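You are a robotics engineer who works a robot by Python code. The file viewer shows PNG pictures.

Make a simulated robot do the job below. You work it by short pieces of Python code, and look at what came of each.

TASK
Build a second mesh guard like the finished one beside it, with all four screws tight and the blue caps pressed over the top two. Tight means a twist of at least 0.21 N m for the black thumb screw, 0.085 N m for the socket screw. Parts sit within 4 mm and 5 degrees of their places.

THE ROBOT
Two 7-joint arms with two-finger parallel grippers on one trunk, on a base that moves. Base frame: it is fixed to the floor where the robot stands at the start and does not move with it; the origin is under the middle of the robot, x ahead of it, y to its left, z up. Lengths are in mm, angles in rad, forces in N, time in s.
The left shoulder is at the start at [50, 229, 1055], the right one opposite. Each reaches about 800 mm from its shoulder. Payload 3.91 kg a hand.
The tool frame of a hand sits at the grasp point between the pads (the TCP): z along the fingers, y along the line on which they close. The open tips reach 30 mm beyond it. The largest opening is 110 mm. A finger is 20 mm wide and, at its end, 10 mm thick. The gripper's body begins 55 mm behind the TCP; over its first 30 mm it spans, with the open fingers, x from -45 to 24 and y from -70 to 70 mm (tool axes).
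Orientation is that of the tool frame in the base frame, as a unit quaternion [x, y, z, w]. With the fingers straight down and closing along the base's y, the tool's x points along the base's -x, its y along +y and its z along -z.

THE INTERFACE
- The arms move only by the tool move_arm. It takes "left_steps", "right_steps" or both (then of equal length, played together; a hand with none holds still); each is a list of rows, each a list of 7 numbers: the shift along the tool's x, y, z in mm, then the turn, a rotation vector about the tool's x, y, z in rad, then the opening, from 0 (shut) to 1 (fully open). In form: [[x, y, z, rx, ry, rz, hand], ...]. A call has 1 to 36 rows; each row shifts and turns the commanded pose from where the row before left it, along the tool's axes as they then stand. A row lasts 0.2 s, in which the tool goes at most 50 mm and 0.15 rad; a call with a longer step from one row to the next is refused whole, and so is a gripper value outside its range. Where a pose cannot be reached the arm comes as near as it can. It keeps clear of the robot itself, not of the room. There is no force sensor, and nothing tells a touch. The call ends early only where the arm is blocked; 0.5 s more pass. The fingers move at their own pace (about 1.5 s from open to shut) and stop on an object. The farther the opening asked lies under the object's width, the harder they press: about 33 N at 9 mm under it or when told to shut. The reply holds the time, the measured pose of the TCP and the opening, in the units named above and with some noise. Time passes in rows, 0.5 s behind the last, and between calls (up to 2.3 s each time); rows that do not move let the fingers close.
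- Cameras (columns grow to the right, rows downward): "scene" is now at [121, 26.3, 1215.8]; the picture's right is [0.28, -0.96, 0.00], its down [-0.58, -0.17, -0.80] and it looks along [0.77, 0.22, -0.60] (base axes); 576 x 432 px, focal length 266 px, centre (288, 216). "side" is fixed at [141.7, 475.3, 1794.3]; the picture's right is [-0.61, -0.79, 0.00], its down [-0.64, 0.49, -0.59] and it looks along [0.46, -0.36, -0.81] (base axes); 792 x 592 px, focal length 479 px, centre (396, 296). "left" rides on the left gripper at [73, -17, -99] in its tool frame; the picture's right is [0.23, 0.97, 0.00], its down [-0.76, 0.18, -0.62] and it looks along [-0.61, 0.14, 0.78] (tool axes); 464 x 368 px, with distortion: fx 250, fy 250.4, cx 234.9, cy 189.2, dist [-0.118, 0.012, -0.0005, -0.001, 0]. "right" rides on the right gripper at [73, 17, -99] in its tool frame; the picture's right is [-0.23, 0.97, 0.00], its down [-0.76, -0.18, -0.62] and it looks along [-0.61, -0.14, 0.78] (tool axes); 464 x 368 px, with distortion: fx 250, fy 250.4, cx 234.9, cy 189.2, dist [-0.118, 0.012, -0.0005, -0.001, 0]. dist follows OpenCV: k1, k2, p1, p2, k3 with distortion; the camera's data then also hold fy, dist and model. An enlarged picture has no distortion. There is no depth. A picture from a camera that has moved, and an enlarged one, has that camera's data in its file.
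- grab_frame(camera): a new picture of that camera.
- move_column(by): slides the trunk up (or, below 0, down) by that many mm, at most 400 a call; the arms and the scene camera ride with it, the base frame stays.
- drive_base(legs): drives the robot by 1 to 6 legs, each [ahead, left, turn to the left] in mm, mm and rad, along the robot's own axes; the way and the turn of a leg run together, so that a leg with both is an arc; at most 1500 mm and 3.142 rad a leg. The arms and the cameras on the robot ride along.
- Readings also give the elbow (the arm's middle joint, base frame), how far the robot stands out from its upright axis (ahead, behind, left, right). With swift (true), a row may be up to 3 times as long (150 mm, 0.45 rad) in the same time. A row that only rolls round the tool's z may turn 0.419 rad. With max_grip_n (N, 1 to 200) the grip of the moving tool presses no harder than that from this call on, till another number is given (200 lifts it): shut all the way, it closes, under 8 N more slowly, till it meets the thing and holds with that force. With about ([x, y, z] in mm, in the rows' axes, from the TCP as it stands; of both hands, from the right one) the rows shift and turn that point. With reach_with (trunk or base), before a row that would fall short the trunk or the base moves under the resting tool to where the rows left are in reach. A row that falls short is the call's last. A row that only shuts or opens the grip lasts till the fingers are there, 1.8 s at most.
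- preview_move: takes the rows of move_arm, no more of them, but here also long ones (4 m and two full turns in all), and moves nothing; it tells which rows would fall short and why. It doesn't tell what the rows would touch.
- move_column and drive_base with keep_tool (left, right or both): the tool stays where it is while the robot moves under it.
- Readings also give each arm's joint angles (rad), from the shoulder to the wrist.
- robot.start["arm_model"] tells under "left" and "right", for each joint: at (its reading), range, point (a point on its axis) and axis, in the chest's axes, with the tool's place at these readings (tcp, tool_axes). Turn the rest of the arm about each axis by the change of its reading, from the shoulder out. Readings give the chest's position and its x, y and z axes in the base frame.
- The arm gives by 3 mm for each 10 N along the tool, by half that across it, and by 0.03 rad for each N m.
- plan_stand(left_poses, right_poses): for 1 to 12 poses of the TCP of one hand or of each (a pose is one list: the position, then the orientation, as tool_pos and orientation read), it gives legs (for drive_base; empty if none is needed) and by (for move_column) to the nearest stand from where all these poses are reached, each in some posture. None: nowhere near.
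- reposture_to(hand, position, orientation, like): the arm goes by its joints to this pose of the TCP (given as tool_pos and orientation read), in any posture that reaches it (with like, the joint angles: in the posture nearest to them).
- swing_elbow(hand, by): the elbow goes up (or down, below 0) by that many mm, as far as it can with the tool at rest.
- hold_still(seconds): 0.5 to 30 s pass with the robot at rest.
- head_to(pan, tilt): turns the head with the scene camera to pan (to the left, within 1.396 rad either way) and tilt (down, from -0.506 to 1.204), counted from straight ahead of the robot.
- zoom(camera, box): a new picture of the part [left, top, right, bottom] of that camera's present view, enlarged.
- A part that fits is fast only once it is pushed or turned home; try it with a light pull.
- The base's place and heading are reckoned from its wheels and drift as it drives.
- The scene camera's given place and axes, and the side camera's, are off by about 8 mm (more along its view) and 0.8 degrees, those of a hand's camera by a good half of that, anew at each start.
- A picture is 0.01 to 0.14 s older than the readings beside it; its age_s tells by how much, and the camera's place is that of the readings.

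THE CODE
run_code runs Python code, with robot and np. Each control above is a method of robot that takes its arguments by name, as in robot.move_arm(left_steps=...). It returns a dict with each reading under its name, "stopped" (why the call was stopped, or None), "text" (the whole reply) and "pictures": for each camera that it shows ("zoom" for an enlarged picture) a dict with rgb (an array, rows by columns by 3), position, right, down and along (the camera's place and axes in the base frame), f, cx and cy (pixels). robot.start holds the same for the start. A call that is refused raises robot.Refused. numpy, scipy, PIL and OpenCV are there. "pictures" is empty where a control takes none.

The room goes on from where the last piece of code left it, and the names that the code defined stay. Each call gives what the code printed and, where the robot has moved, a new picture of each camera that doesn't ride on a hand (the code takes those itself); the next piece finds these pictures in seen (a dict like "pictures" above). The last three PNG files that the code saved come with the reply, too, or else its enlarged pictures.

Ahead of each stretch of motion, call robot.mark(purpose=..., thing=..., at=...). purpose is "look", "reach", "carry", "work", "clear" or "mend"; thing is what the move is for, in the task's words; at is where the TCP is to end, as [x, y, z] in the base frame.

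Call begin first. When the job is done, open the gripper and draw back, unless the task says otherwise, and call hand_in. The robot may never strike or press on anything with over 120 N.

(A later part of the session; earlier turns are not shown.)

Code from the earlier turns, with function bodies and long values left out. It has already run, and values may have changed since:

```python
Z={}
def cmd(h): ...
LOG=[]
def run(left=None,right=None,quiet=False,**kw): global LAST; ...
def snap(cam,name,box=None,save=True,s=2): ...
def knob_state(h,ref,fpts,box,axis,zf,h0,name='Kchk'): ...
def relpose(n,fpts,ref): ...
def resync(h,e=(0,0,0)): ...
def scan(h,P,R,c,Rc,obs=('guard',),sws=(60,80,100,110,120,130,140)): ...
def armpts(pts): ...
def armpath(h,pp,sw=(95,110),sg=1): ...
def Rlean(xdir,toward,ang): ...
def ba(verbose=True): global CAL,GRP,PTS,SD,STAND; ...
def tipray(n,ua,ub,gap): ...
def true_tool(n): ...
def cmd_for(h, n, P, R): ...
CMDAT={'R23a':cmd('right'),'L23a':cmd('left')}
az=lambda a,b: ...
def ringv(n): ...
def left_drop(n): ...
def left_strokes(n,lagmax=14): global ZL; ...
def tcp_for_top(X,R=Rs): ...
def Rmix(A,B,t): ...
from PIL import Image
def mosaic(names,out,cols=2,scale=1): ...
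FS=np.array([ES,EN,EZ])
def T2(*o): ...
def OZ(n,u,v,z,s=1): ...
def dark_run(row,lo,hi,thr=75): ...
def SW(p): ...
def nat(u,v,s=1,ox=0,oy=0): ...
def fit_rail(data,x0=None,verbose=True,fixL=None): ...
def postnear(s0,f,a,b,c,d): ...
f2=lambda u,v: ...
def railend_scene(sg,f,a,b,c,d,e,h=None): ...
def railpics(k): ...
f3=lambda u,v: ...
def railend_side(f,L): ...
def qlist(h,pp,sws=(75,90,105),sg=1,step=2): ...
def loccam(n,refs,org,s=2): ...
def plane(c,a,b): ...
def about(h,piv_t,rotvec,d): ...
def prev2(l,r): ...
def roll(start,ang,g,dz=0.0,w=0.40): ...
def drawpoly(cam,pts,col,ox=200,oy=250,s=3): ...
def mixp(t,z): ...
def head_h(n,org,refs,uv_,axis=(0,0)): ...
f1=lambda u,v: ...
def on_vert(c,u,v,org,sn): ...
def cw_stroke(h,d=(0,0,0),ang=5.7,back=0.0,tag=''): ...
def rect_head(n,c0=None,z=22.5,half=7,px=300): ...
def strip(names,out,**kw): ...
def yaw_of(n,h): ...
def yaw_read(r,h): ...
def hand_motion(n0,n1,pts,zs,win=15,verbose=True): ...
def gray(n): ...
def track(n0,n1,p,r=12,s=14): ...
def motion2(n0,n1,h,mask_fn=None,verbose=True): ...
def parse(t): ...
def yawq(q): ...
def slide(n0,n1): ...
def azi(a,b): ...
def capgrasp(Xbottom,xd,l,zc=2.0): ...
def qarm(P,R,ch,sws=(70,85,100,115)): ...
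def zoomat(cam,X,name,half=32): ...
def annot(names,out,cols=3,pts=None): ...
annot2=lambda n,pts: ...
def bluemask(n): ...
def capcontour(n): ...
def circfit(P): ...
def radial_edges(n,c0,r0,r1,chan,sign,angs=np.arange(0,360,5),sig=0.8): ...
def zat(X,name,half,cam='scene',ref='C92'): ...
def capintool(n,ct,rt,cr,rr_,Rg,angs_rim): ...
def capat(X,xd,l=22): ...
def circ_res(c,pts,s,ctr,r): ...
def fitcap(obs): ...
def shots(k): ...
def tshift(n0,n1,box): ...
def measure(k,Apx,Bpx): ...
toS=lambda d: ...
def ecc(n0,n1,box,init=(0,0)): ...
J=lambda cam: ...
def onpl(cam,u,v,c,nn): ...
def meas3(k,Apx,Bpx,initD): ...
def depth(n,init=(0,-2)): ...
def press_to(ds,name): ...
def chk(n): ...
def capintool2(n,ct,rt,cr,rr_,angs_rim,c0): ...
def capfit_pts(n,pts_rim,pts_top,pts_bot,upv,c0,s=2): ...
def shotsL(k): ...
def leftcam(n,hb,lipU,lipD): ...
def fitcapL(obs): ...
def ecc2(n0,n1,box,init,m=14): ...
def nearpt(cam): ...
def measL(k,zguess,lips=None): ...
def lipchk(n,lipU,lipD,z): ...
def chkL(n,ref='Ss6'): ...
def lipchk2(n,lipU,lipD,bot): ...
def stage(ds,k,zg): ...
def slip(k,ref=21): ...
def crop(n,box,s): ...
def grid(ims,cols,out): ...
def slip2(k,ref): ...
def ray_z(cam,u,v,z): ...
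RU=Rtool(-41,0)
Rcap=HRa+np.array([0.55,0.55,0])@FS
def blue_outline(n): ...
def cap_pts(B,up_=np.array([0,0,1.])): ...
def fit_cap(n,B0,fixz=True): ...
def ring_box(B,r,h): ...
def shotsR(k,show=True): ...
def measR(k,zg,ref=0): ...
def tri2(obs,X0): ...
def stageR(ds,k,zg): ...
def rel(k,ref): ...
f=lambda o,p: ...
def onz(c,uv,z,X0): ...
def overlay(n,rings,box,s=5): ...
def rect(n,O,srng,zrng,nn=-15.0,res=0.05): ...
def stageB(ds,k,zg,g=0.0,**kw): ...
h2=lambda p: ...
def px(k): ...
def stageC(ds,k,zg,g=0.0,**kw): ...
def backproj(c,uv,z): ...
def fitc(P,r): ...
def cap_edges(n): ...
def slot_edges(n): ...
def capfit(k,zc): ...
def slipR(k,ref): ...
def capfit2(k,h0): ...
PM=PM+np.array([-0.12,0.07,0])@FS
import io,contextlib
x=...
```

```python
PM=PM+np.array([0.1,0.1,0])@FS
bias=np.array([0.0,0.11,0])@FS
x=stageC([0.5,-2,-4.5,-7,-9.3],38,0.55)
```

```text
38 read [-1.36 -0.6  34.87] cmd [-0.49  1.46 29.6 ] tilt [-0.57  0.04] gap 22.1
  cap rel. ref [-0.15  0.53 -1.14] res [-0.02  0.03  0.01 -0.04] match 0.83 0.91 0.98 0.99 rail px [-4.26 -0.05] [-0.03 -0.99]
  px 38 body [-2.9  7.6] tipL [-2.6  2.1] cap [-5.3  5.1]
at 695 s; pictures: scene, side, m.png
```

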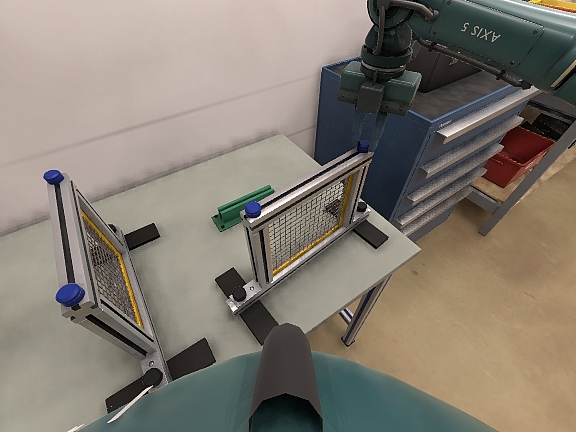

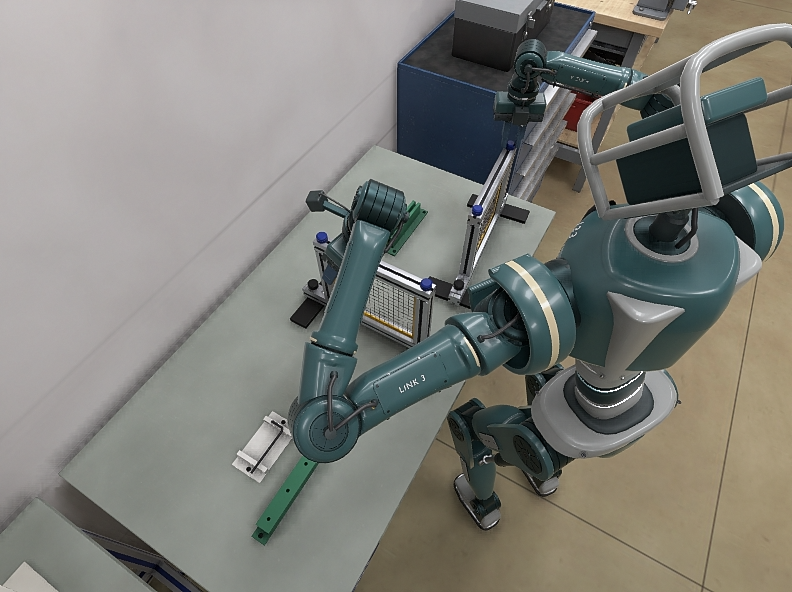

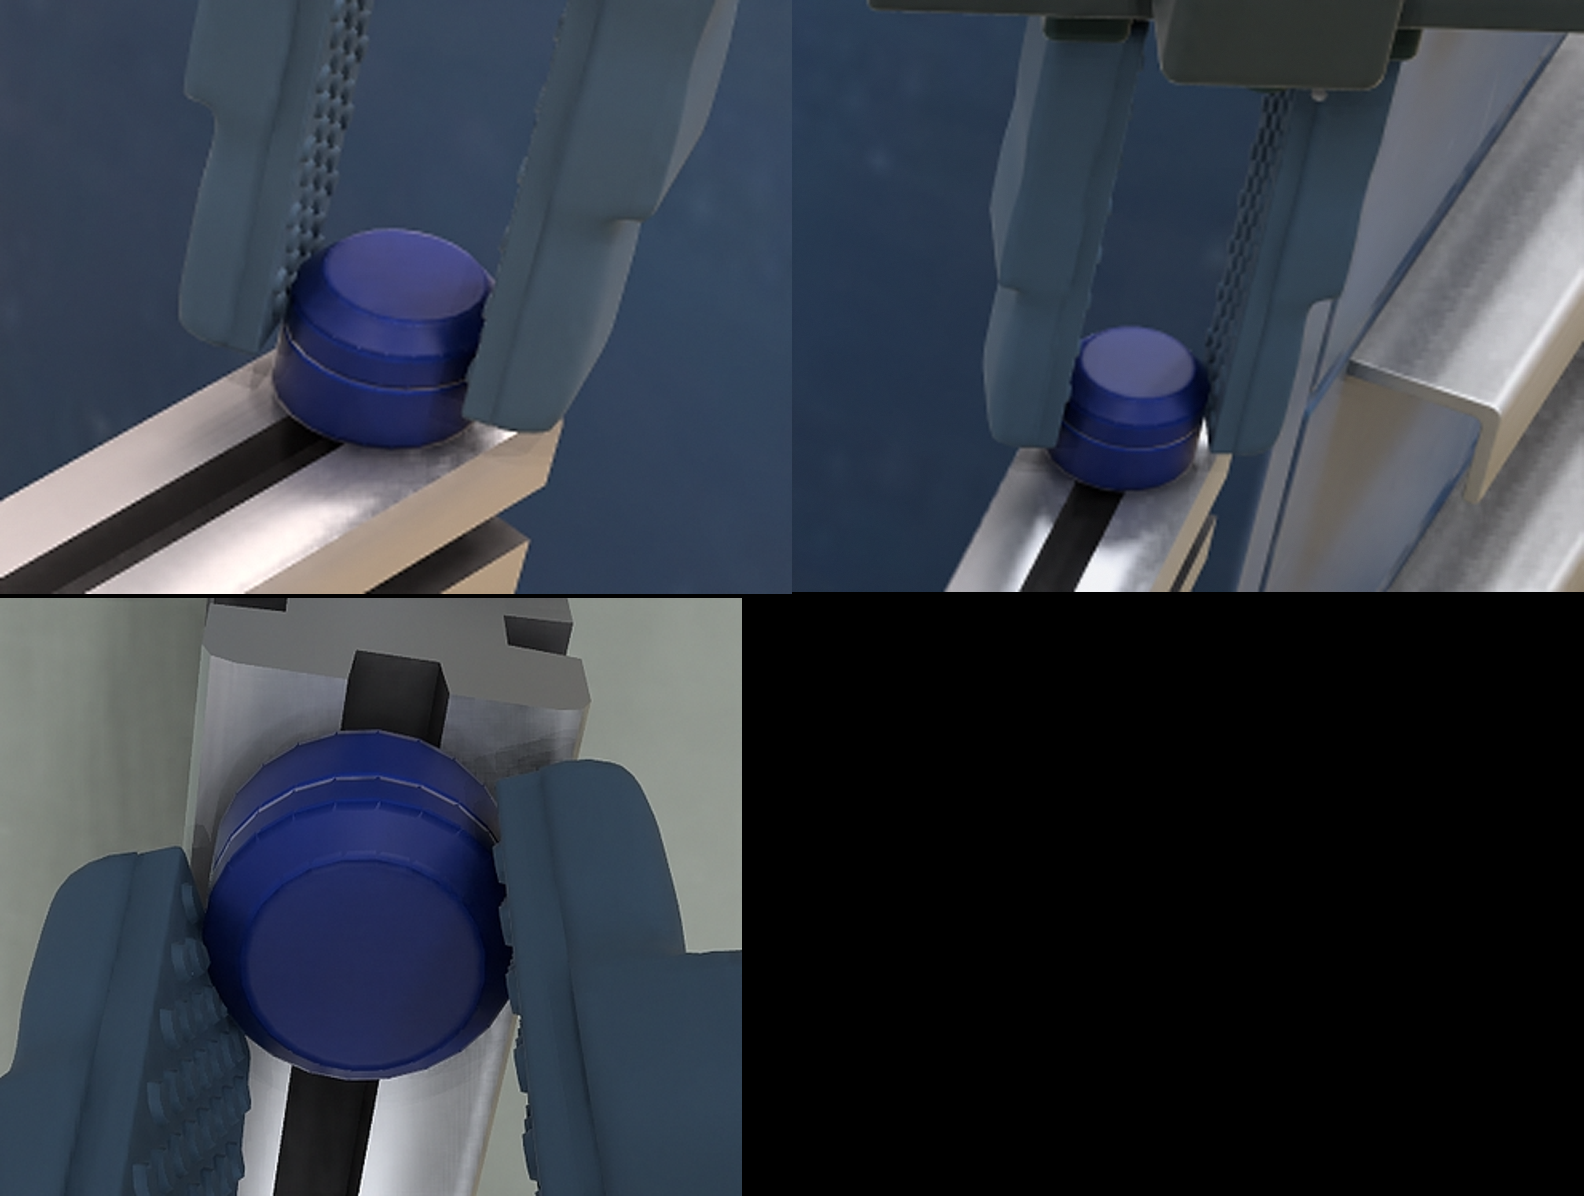

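```python
ims=[]
for k in (3,4,5,6,7,8,13,14,15,26,27,38):
    im=Image.fromarray(Z['Cr%d'%k]['rgb']); 
    w,h=im.size
    im=im.crop((int(w*0.2),int(h*0.3),int(w*0.8),int(h*0.9))).resize((400,300),Image.BICUBIC)
    from PIL import ImageDraw
    ImageDraw.Draw(im).text((5,5),'R%d cmd z %.1f'%(k,(CMDAT['Rr%d'%k][0]-Rcap)[2]),fill=(255,255,0))
    ims.append(im)
grid(ims,4,'h.png')
print(len(LOG))
for t in LOG[-60:]:
    import re
    print(t[:60].replace('\n',' '), re.findall(r'right[^\n]*gap[^\n]{0,20}',t)[:1][0][-60:] if re.findall(r'right[^\n]*gap[^\n]{0,20}',t) else '')
```

```text
253
time_s: 631.5 left_tool_pos: [642.4, -137.1, 1081.5] left_or right_finger_gap: 19.4
time_s: 632.2 left_tool_pos: [641.5, -137.5, 1080.0] left_or right_finger_gap: 19.4
time_s: 633.1 left_tool_pos: [641.8, -137.3, 1074.6] left_or right_finger_gap: 19.4
time_s: 634.0 left_tool_pos: [641.8, -137.3, 1074.6] left_or right_finger_gap: 19.4
time_s: 634.7 left_tool_pos: [641.9, -137.3, 1074.7] left_or right_finger_gap: 19.4
time_s: 635.6 left_tool_pos: [641.9, -137.6, 1074.6] left_or right_finger_gap: 19.4
time_s: 636.5 left_tool_pos: [643.0, -138.5, 1076.6] left_or right_finger_gap: 19.4
time_s: 637.6 left_tool_pos: [641.1, -136.6, 1076.7] left_or right_finger_gap: 19.4
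time_s: 638.7 left_tool_pos: [642.5, -137.0, 1072.0] left_or right_finger_gap: 19.4
time_s: 639.4 left_tool_pos: [642.0, -137.8, 1071.4] left_or right_finger_gap: 19.4
time_s: 640.0 left_tool_pos: [641.4, -136.8, 1070.9] left_or right_finger_gap: 19.4
time_s: 640.7 left_tool_pos: [641.5, -137.3, 1067.8] left_or right_finger_gap: 19.4
time_s: 642.6 left_tool_pos: [641.6, -138.8, 1070.2] left_or right_finger_gap: 19.4
time_s: 643.9 left_tool_pos: [641.7, -136.7, 1070.9] left_or right_finger_gap: 19.4
time_s: 644.5 left_tool_pos: [641.8, -136.8, 1070.9] left_or right_finger_gap: 19.4
time_s: 645.2 left_tool_pos: [641.8, -138.0, 1074.1] left_or right_finger_gap: 19.4
time_s: 648.7 left_tool_pos: [615.1, 219.4, 1162.3] left_ori right_finger_gap: 38.7
time_s: 650.5 left_tool_pos: [615.1, 219.4, 1162.3] left_ori right_finger_gap: 31.5
time_s: 651.2 left_tool_pos: [615.1, 219.5, 1162.2] left_ori right_finger_gap: 22.3
time_s: 652.7 left_tool_pos: [615.1, 219.3, 1162.3] left_ori right_finger_gap: 22.3
time_s: 653.8 left_tool_pos: [615.1, 219.4, 1162.3] left_ori right_finger_gap: 22.3
time_s: 655.0 left_tool_pos: [615.1, 219.3, 1162.3] left_ori right_finger_gap: 22.3
time_s: 655.9 left_tool_pos: [615.0, 220.9, 1161.5] left_ori right_finger_gap: 22.3
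time_s: 656.4 left_tool_pos: [614.6, 221.1, 1161.4] left_ori right_finger_gap: 22.3
time_s: 657.7 left_tool_pos: [616.0, 219.8, 1162.8] left_ori right_finger_gap: 31.4
time_s: 658.7 left_tool_pos: [616.0, 219.7, 1162.6] left_ori right_finger_gap: 23.1
time_s: 659.2 left_tool_pos: [616.1, 219.8, 1162.5] left_ori right_finger_gap: 23.1
time_s: 660.0 left_tool_pos: [616.1, 219.7, 1162.6] left_ori right_finger_gap: 22.4
time_s: 662.3 left_tool_pos: [616.0, 219.7, 1162.5] left_ori right_finger_gap: 22.4
time_s: 663.8 left_tool_pos: [616.0, 219.8, 1162.5] left_ori right_finger_gap: 22.4
time_s: 664.6 left_tool_pos: [615.1, 219.1, 1161.9] left_ori right_finger_gap: 22.4
time_s: 665.2 left_tool_pos: [614.2, 219.5, 1162.5] left_ori right_finger_gap: 22.4
time_s: 666.0 left_tool_pos: [613.8, 219.8, 1162.6] left_ori right_finger_gap: 22.4
time_s: 667.0 left_tool_pos: [614.5, 218.6, 1162.3] left_ori right_finger_gap: 22.4
time_s: 668.0 left_tool_pos: [614.8, 218.5, 1162.2] left_ori right_finger_gap: 31.4
time_s: 669.1 left_tool_pos: [614.6, 218.5, 1162.2] left_ori right_finger_gap: 23.2
time_s: 669.9 left_tool_pos: [614.7, 218.7, 1162.1] left_ori right_finger_gap: 23.2
time_s: 670.3 left_tool_pos: [614.6, 218.5, 1162.2] left_ori right_finger_gap: 22.7
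time_s: 671.4 left_tool_pos: [614.8, 218.6, 1162.0] left_ori right_finger_gap: 30.0
time_s: 672.1 left_tool_pos: [614.8, 218.6, 1162.0] left_ori right_finger_gap: 22.4
time_s: 674.5 left_tool_pos: [614.8, 218.6, 1162.0] left_ori right_finger_gap: 22.6
time_s: 675.8 left_tool_pos: [614.8, 218.5, 1162.0] left_ori right_finger_gap: 22.6
time_s: 676.9 left_tool_pos: [614.1, 218.4, 1162.3] left_ori right_finger_gap: 22.6
time_s: 677.5 left_tool_pos: [613.4, 221.3, 1161.9] left_ori right_finger_gap: 22.6
time_s: 678.2 left_tool_pos: [614.7, 220.7, 1161.4] left_ori right_finger_gap: 22.6
time_s: 678.8 left_tool_pos: [614.8, 220.9, 1161.4] left_ori right_finger_gap: 22.5
time_s: 679.9 left_tool_pos: [615.1, 220.1, 1162.3] left_ori right_finger_gap: 22.4
time_s: 681.1 left_tool_pos: [615.3, 220.2, 1161.9] left_ori right_finger_gap: 31.3
time_s: 682.0 left_tool_pos: [615.3, 220.2, 1161.9] left_ori right_finger_gap: 25.5
time_s: 682.6 left_tool_pos: [615.4, 220.3, 1161.8] left_ori right_finger_gap: 22.7
time_s: 683.1 left_tool_pos: [615.3, 220.2, 1161.8] left_ori right_finger_gap: 22.7
time_s: 683.6 left_tool_pos: [615.3, 220.1, 1161.8] left_ori right_finger_gap: 22.7
time_s: 684.3 left_tool_pos: [615.3, 220.1, 1161.8] left_ori right_finger_gap: 22.1
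time_s: 686.7 left_tool_pos: [615.3, 220.2, 1161.8] left_ori right_finger_gap: 22.1
time_s: 688.0 left_tool_pos: [614.9, 220.2, 1161.9] left_ori right_finger_gap: 22.1
time_s: 689.7 left_tool_pos: [614.9, 220.2, 1162.0] left_ori right_finger_gap: 22.1
time_s: 691.3 left_tool_pos: [615.1, 220.2, 1161.9] left_ori right_finger_gap: 22.1
time_s: 692.4 left_tool_pos: [615.3, 220.2, 1161.9] left_ori right_finger_gap: 22.1
time_s: 693.9 left_tool_pos: [615.3, 220.1, 1161.8] left_ori right_finger_gap: 22.1
time_s: 695.0 left_tool_pos: [614.6, 219.6, 1162.3] left_ori right_finger_gap: 22.1
at 695 s; pictures: h.png
```

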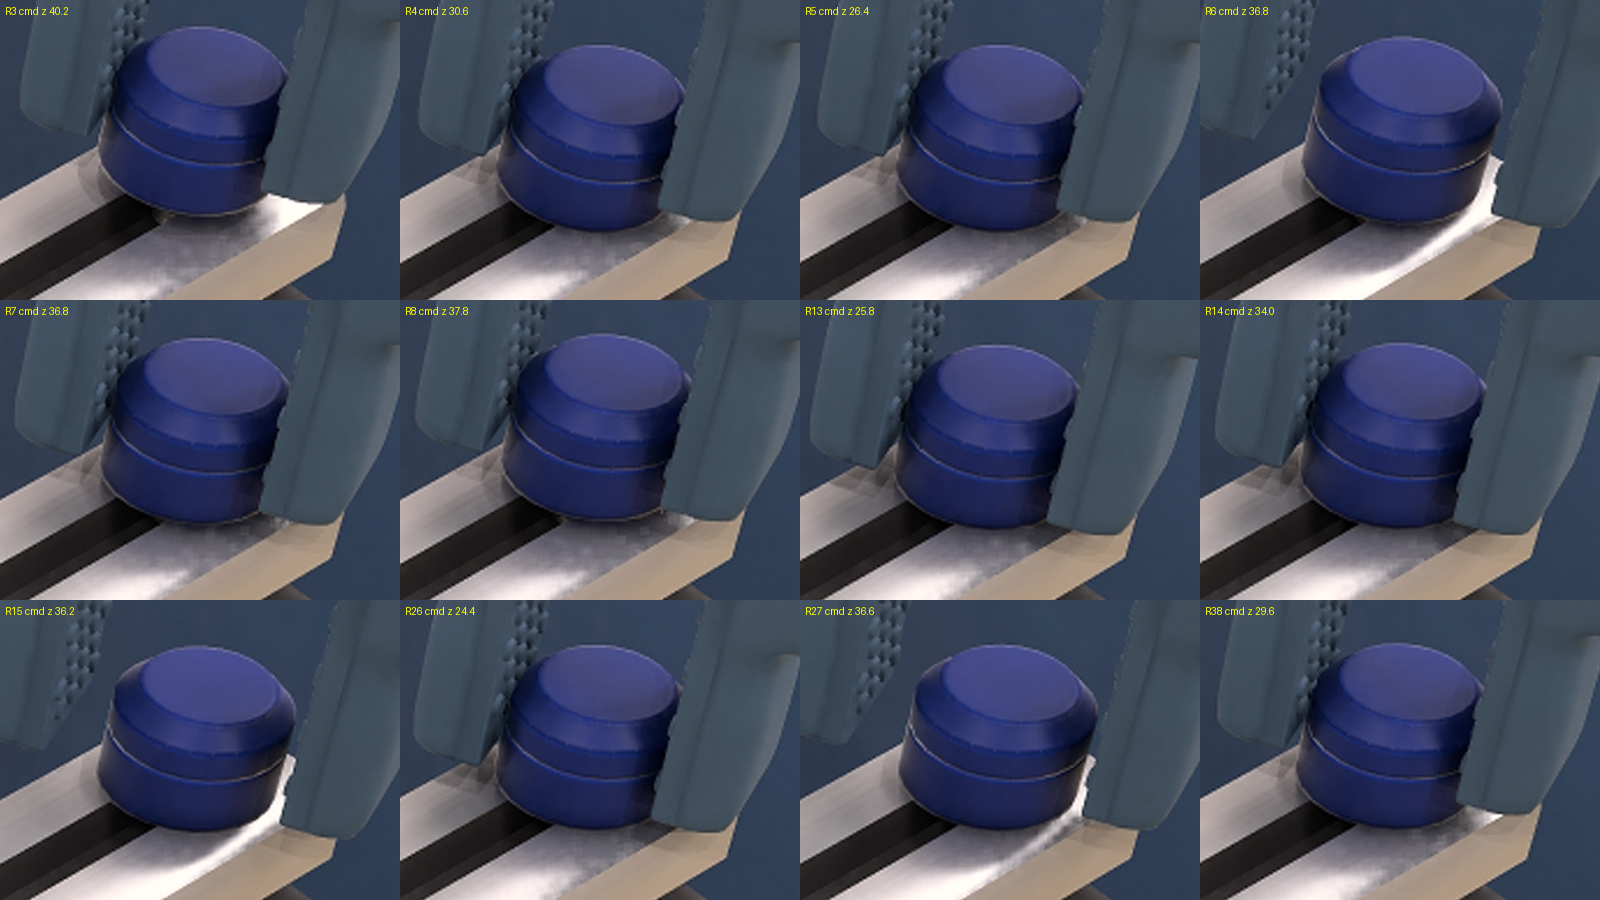

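```python
x=stageC([-11.5,-13.4],39,-1.2); slipR(39,37)
```

```text
39 read [-0.69 -0.97 34.26] cmd [-0.49  1.91 25.5 ] tilt [-0.23 -0.27] gap 22.4
  cap rel. ref [ 0.11  0.57 -1.34] res [-0.03  0.07  0.02 -0.08] match 0.82 0.9 0.99 0.98 rail px [-5.99 -0.01] [-0.07 -1.08]
  px 39 body [-1.6 10. ] tipL [-3.7  5.2] cap [-5.5  5.2]
  slip px (array([-0.06,  2.37]), 0.9) (array([1.38, 2.96]), 0.91)
at 696 s; pictures: scene, side, m.png
```

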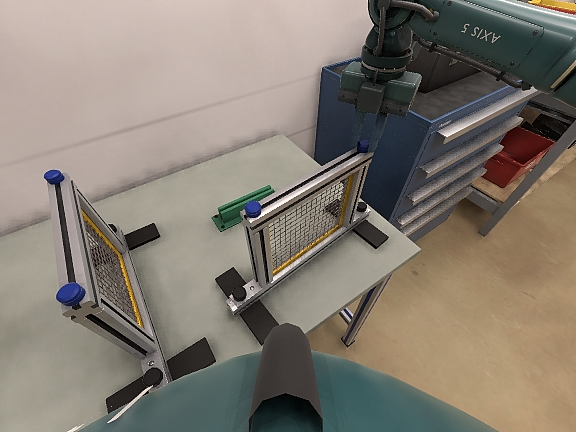

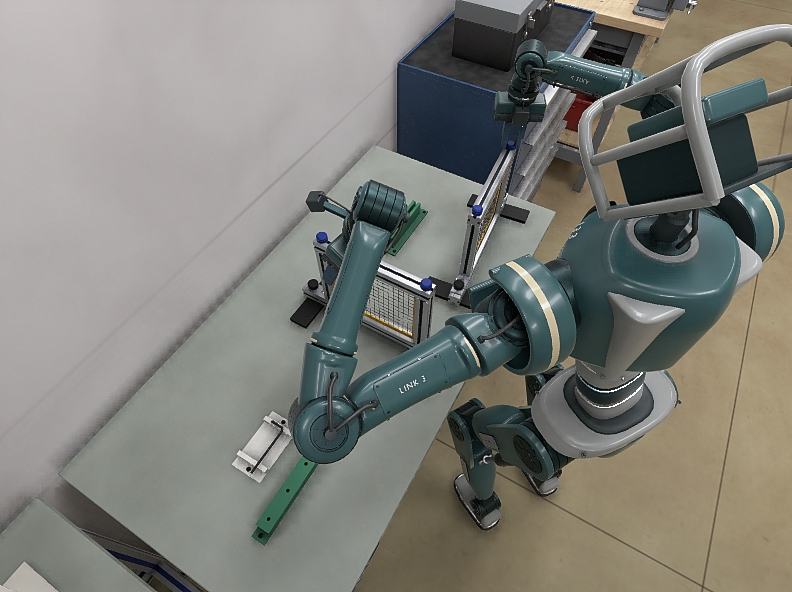

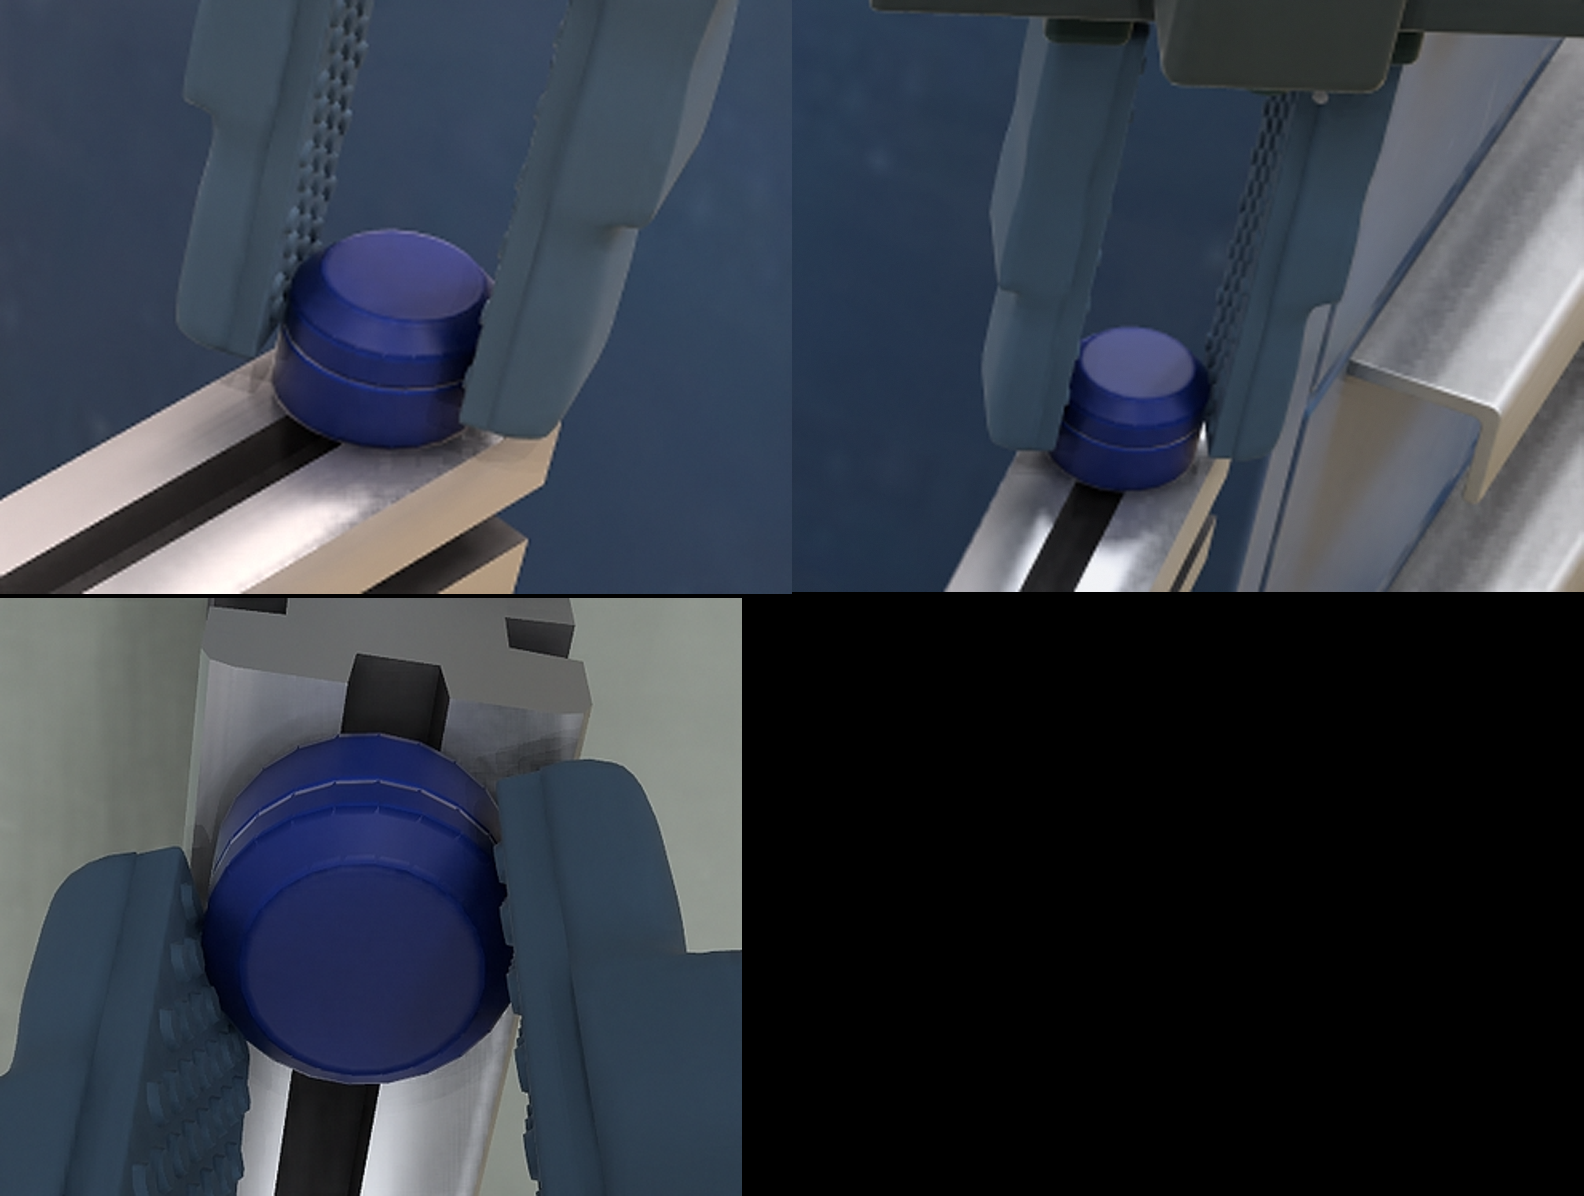

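```python
bias=np.array([0.0,0.07,0])@FS
rows=[(PM+bias*(-d)+[0,0,d],RU,0.0) for d in (-10,-6.8,-4.3,-3.1)]
rows+=[(PM+bias*3.1+[0,0,-3.1],RU,0.28)]
run(right=rows,quiet=True); shotsR(40); x=measR(40,-1.3); px(40)
```

```text
40 read [-2.24  1.19 33.4 ] cmd [-0.49  0.66 35.8 ] tilt [-0.14 -0.11] gap 31.1
  cap rel. ref [-0.16  0.37 -0.1 ] res [-0.05  0.1   0.02 -0.11] match 0.75 0.9 0.94 0.98 rail px [-1.73  0.08] [-0.03 -1.  ]
  px 40 body [-8.6 15.3] tipL [-19.3  10.3] cap [-3.   0.2]
at 698 s; pictures: scene, side, m.png
```

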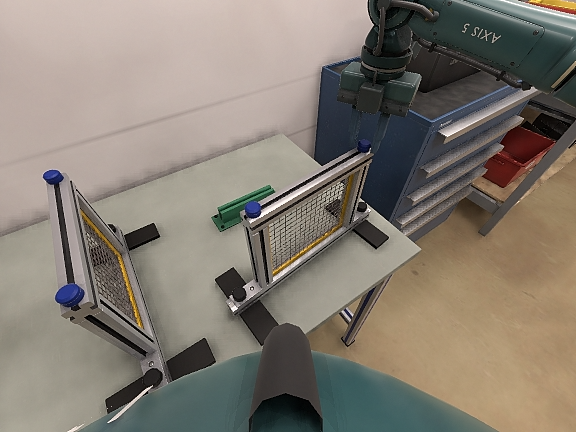

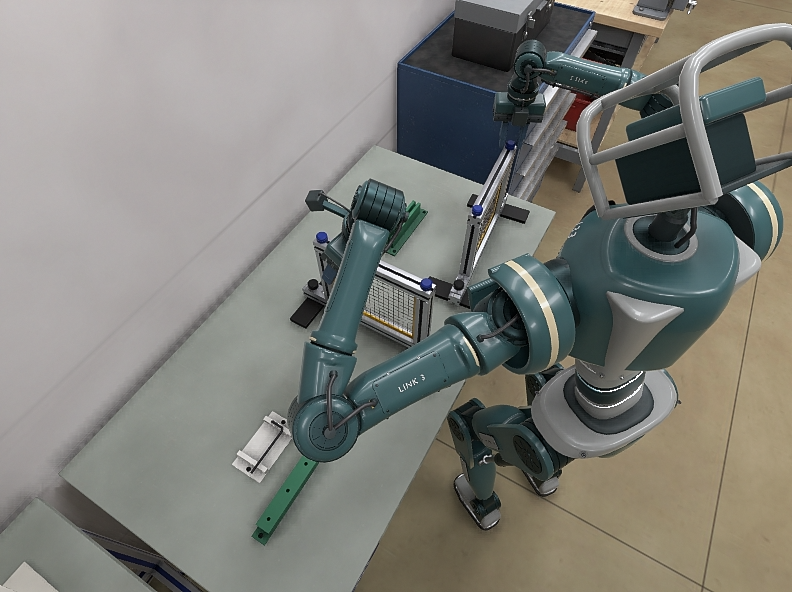

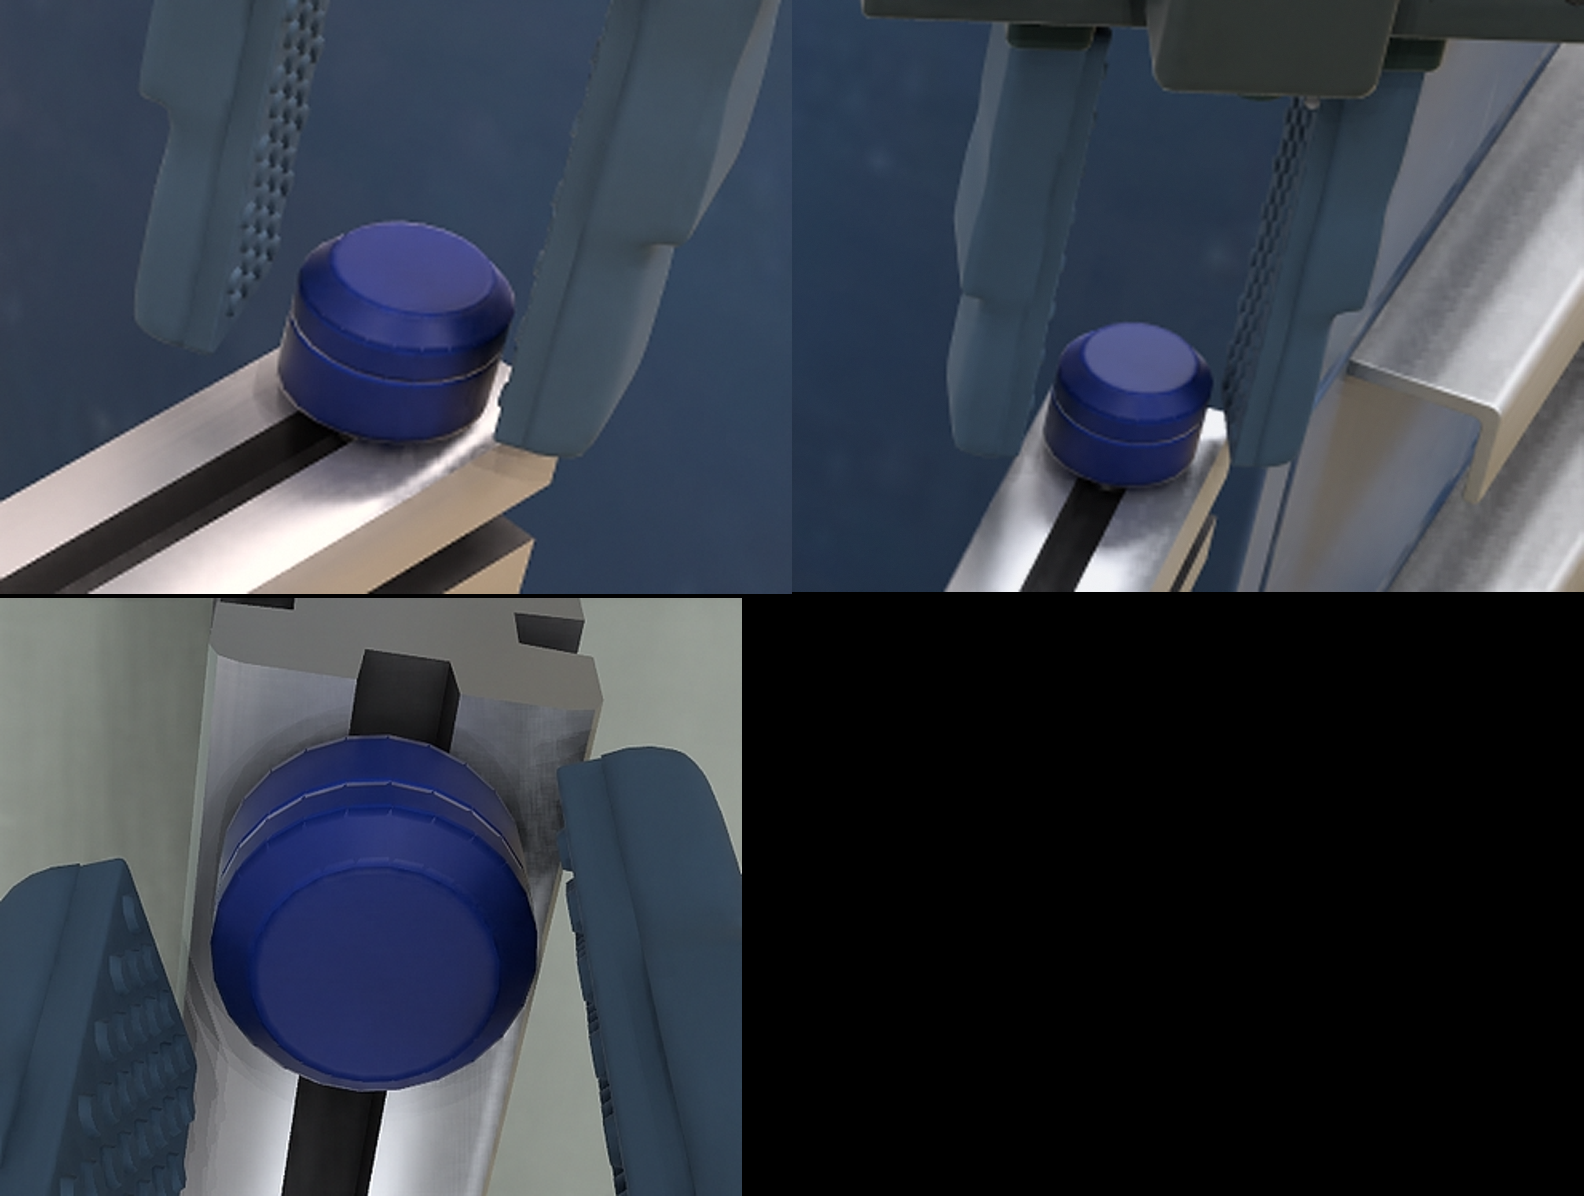

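```python
a=snap('scene','M1',(38,270,102,318),save=False); b=snap('scene','M2',(22,155,86,203),save=False); c=snap('scene','M3',(222,187,286,235),save=False)
d=snap('side','M4',(395,262,461,311),save=False); e=snap('side','M5',(290,215,356,264),save=False); f=snap('side','M6',(444,188,510,237),save=False)
grid([Image.fromarray(p['rgb']).resize((660,495),Image.BICUBIC) for p in (a,b,c,d,e,f)],3,'h.png')
```

```text
at 698 s; pictures: h.png
```

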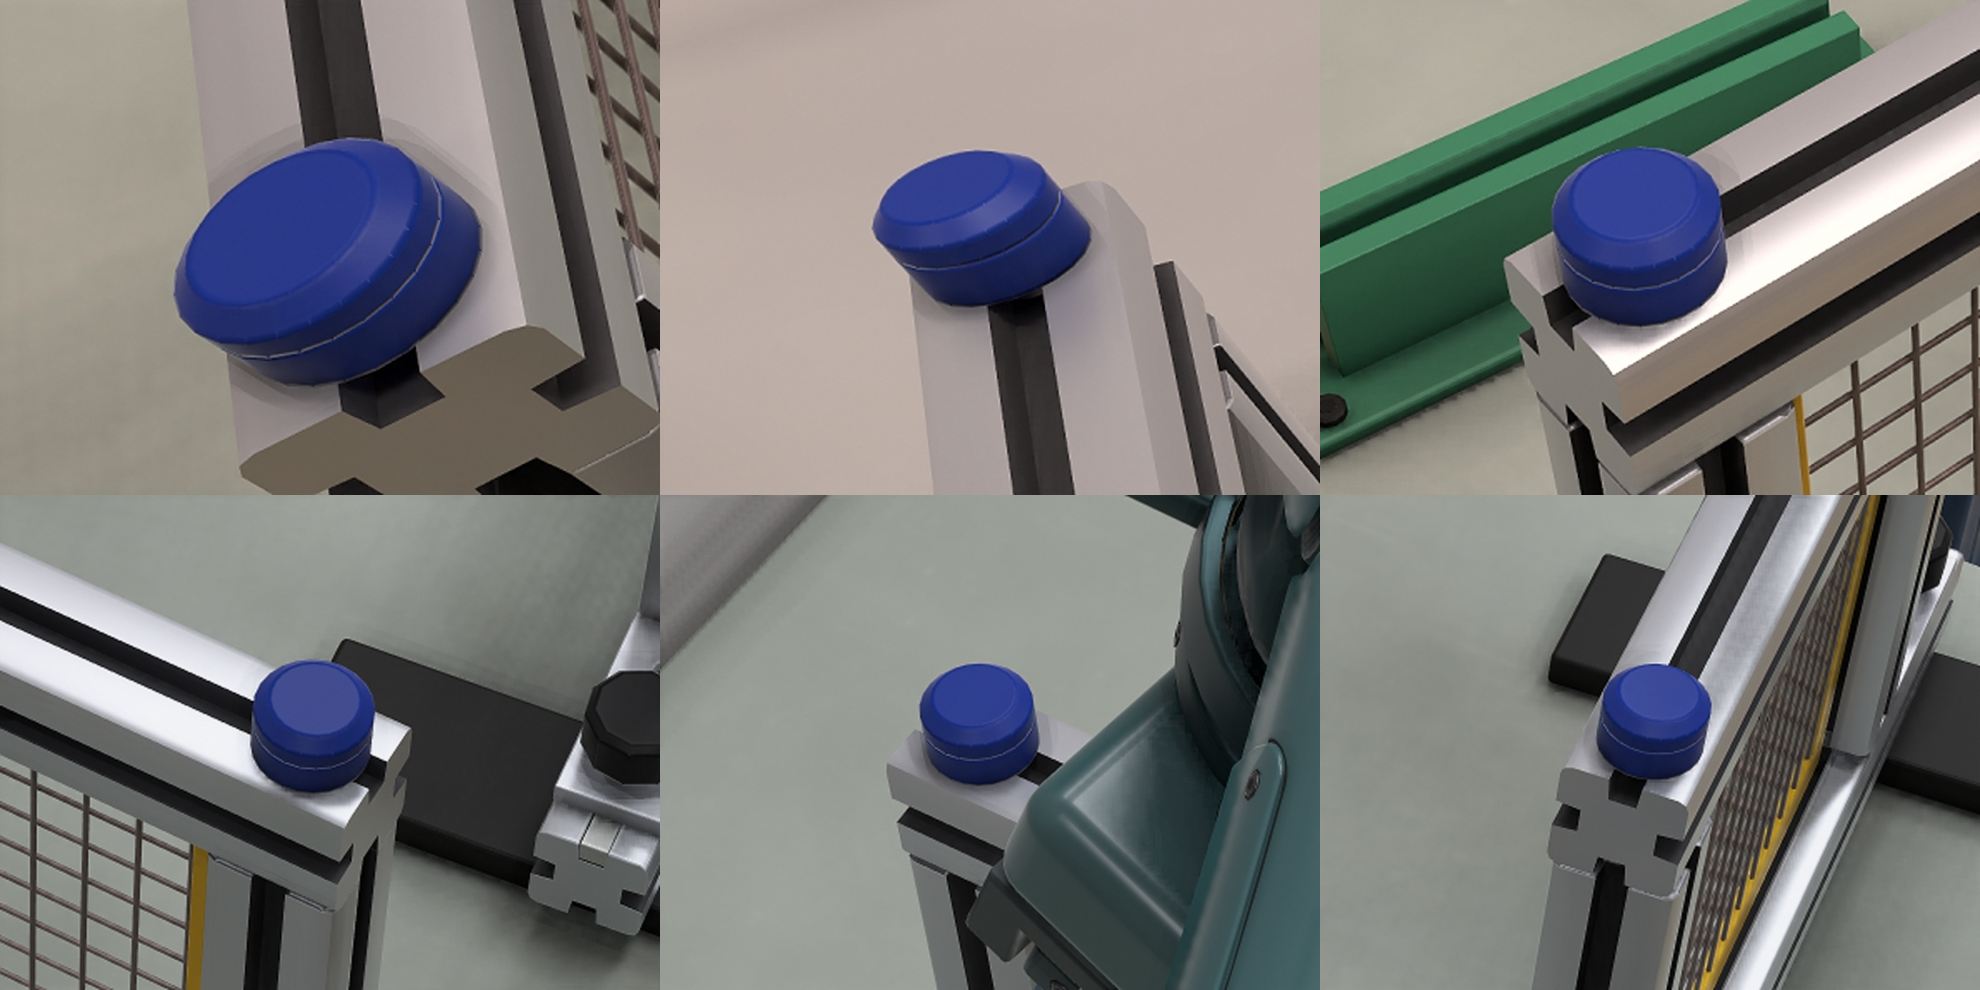

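```python
a=snap('scene','M1',(26,264,122,336),save=False); d=snap('side','M4',(362,238,494,337),save=False)
print(a['rgb'].shape,d['rgb'].shape,a['f'],a['cx'],a['cy'],a['along'],d['f'],d['cx'],d['cy'],d['along'])
def show(name,box,sc,fn,pts=None):
    im=Image.fromarray(Z[name]['rgb']).crop(box).resize((int((box[2]-box[0])*sc),int((box[3]-box[1])*sc)),Image.BICUBIC)
    dr=ImageDraw.Draw(im)
    for u in range((box[0]//20+1)*20,box[2],20): dr.line([((u-box[0]+.5)*sc,0),((u-box[0]+.5)*sc,8)],fill=(255,0,0)); dr.text(((u-box[0])*sc,10),str(u),fill=(255,0,0))
    for v in range((box[1]//20+1)*20,box[3],20): dr.line([(0,(v-box[1]+.5)*sc),(8,(v-box[1]+.5)*sc)],fill=(255,0,0)); dr.text((10,(v-box[1])*sc),str(v),fill=(255,0,0))
    if pts is not None:
        for P,col in pts:
            for u,v in P: 
                x,y=(u-box[0]+.5)*sc,(v-box[1]+.5)*sc; dr.ellipse([x-1,y-1,x+1,y+1],fill=col)
    im.save(fn)
show('M1',(140,20,480,380),3.5,'a.png'); show('M4',(250,200,510,420),5,'b.png')
```

```text
(432, 576, 3) (592, 792, 3) 1595.5 1572.0 -288.0 [ 0.65 -0.13 -0.75] 2864.5 204.6 346.8 [ 0.46 -0.36 -0.81]
at 698 s; pictures: a.png, b.png
```

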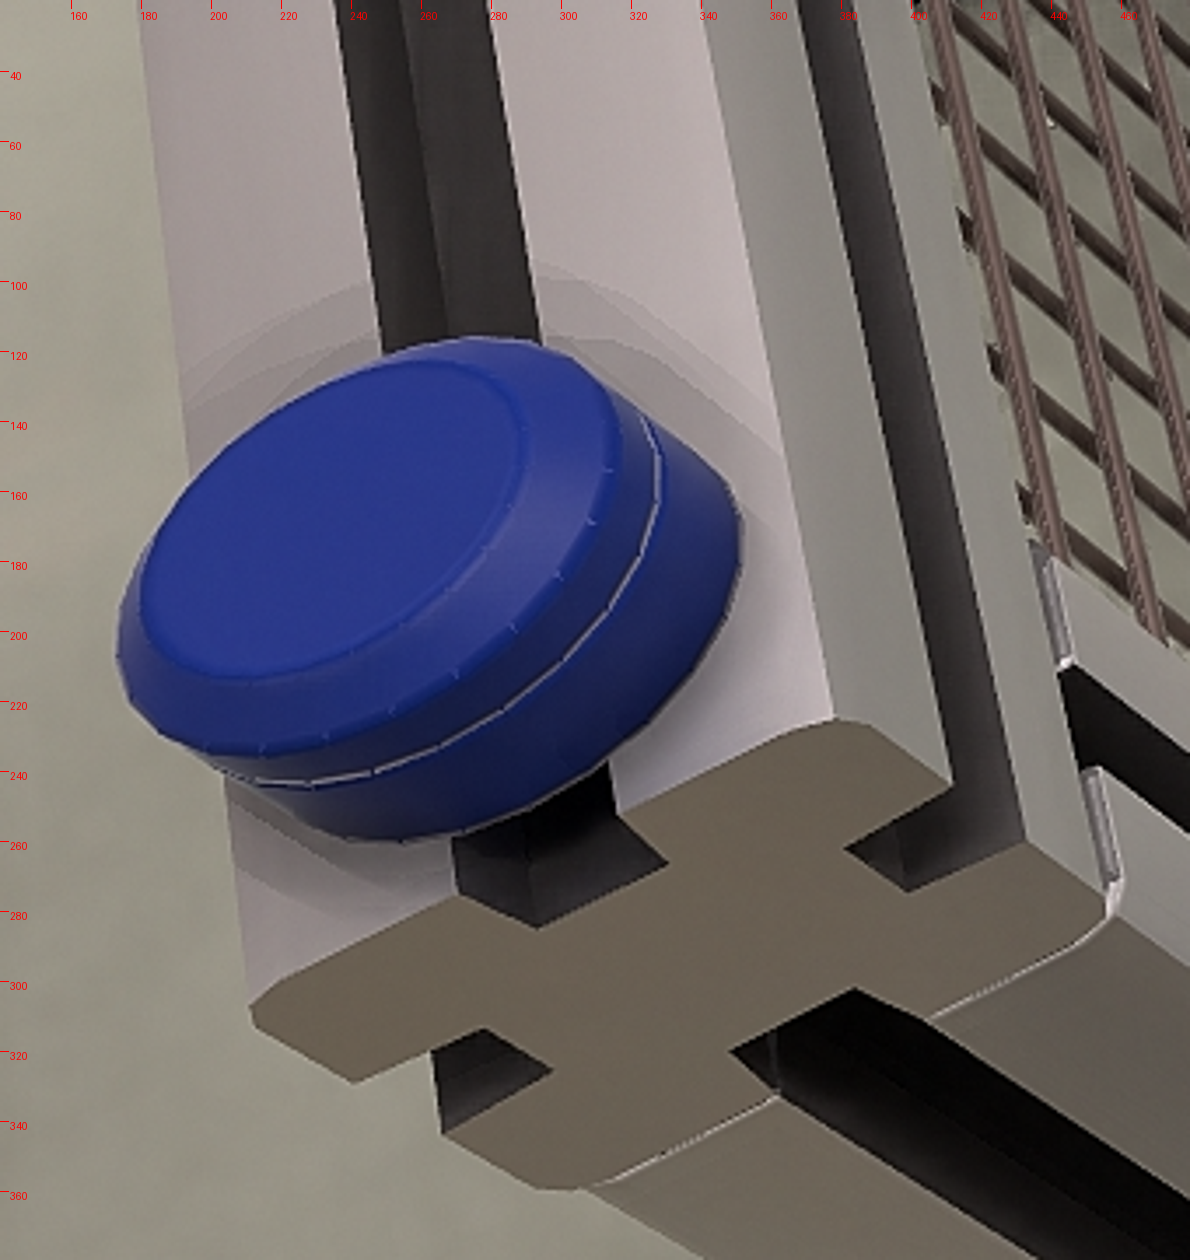

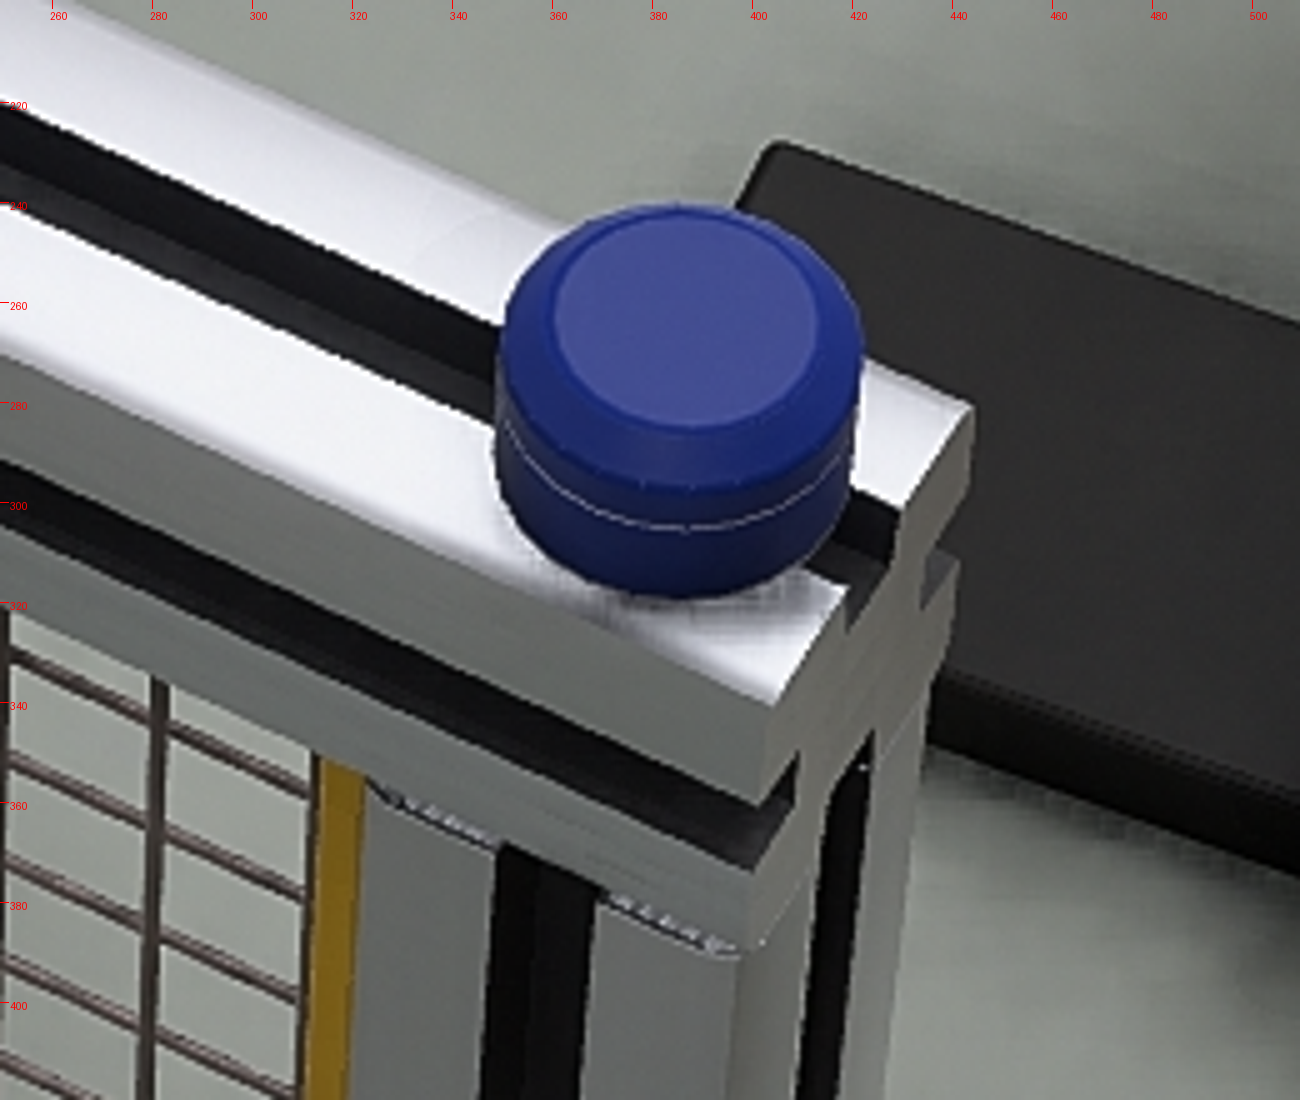

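```python
c=snap('scene','M3',(208,176,304,248),save=False); f=snap('side','M6',(412,160,544,259),save=False)
show('M3',(190,110,450,350),4.5,'a.png'); show('M6',(320,190,500,390),6,'b.png')
```

```text
at 698 s; pictures: a.png, b.png
```

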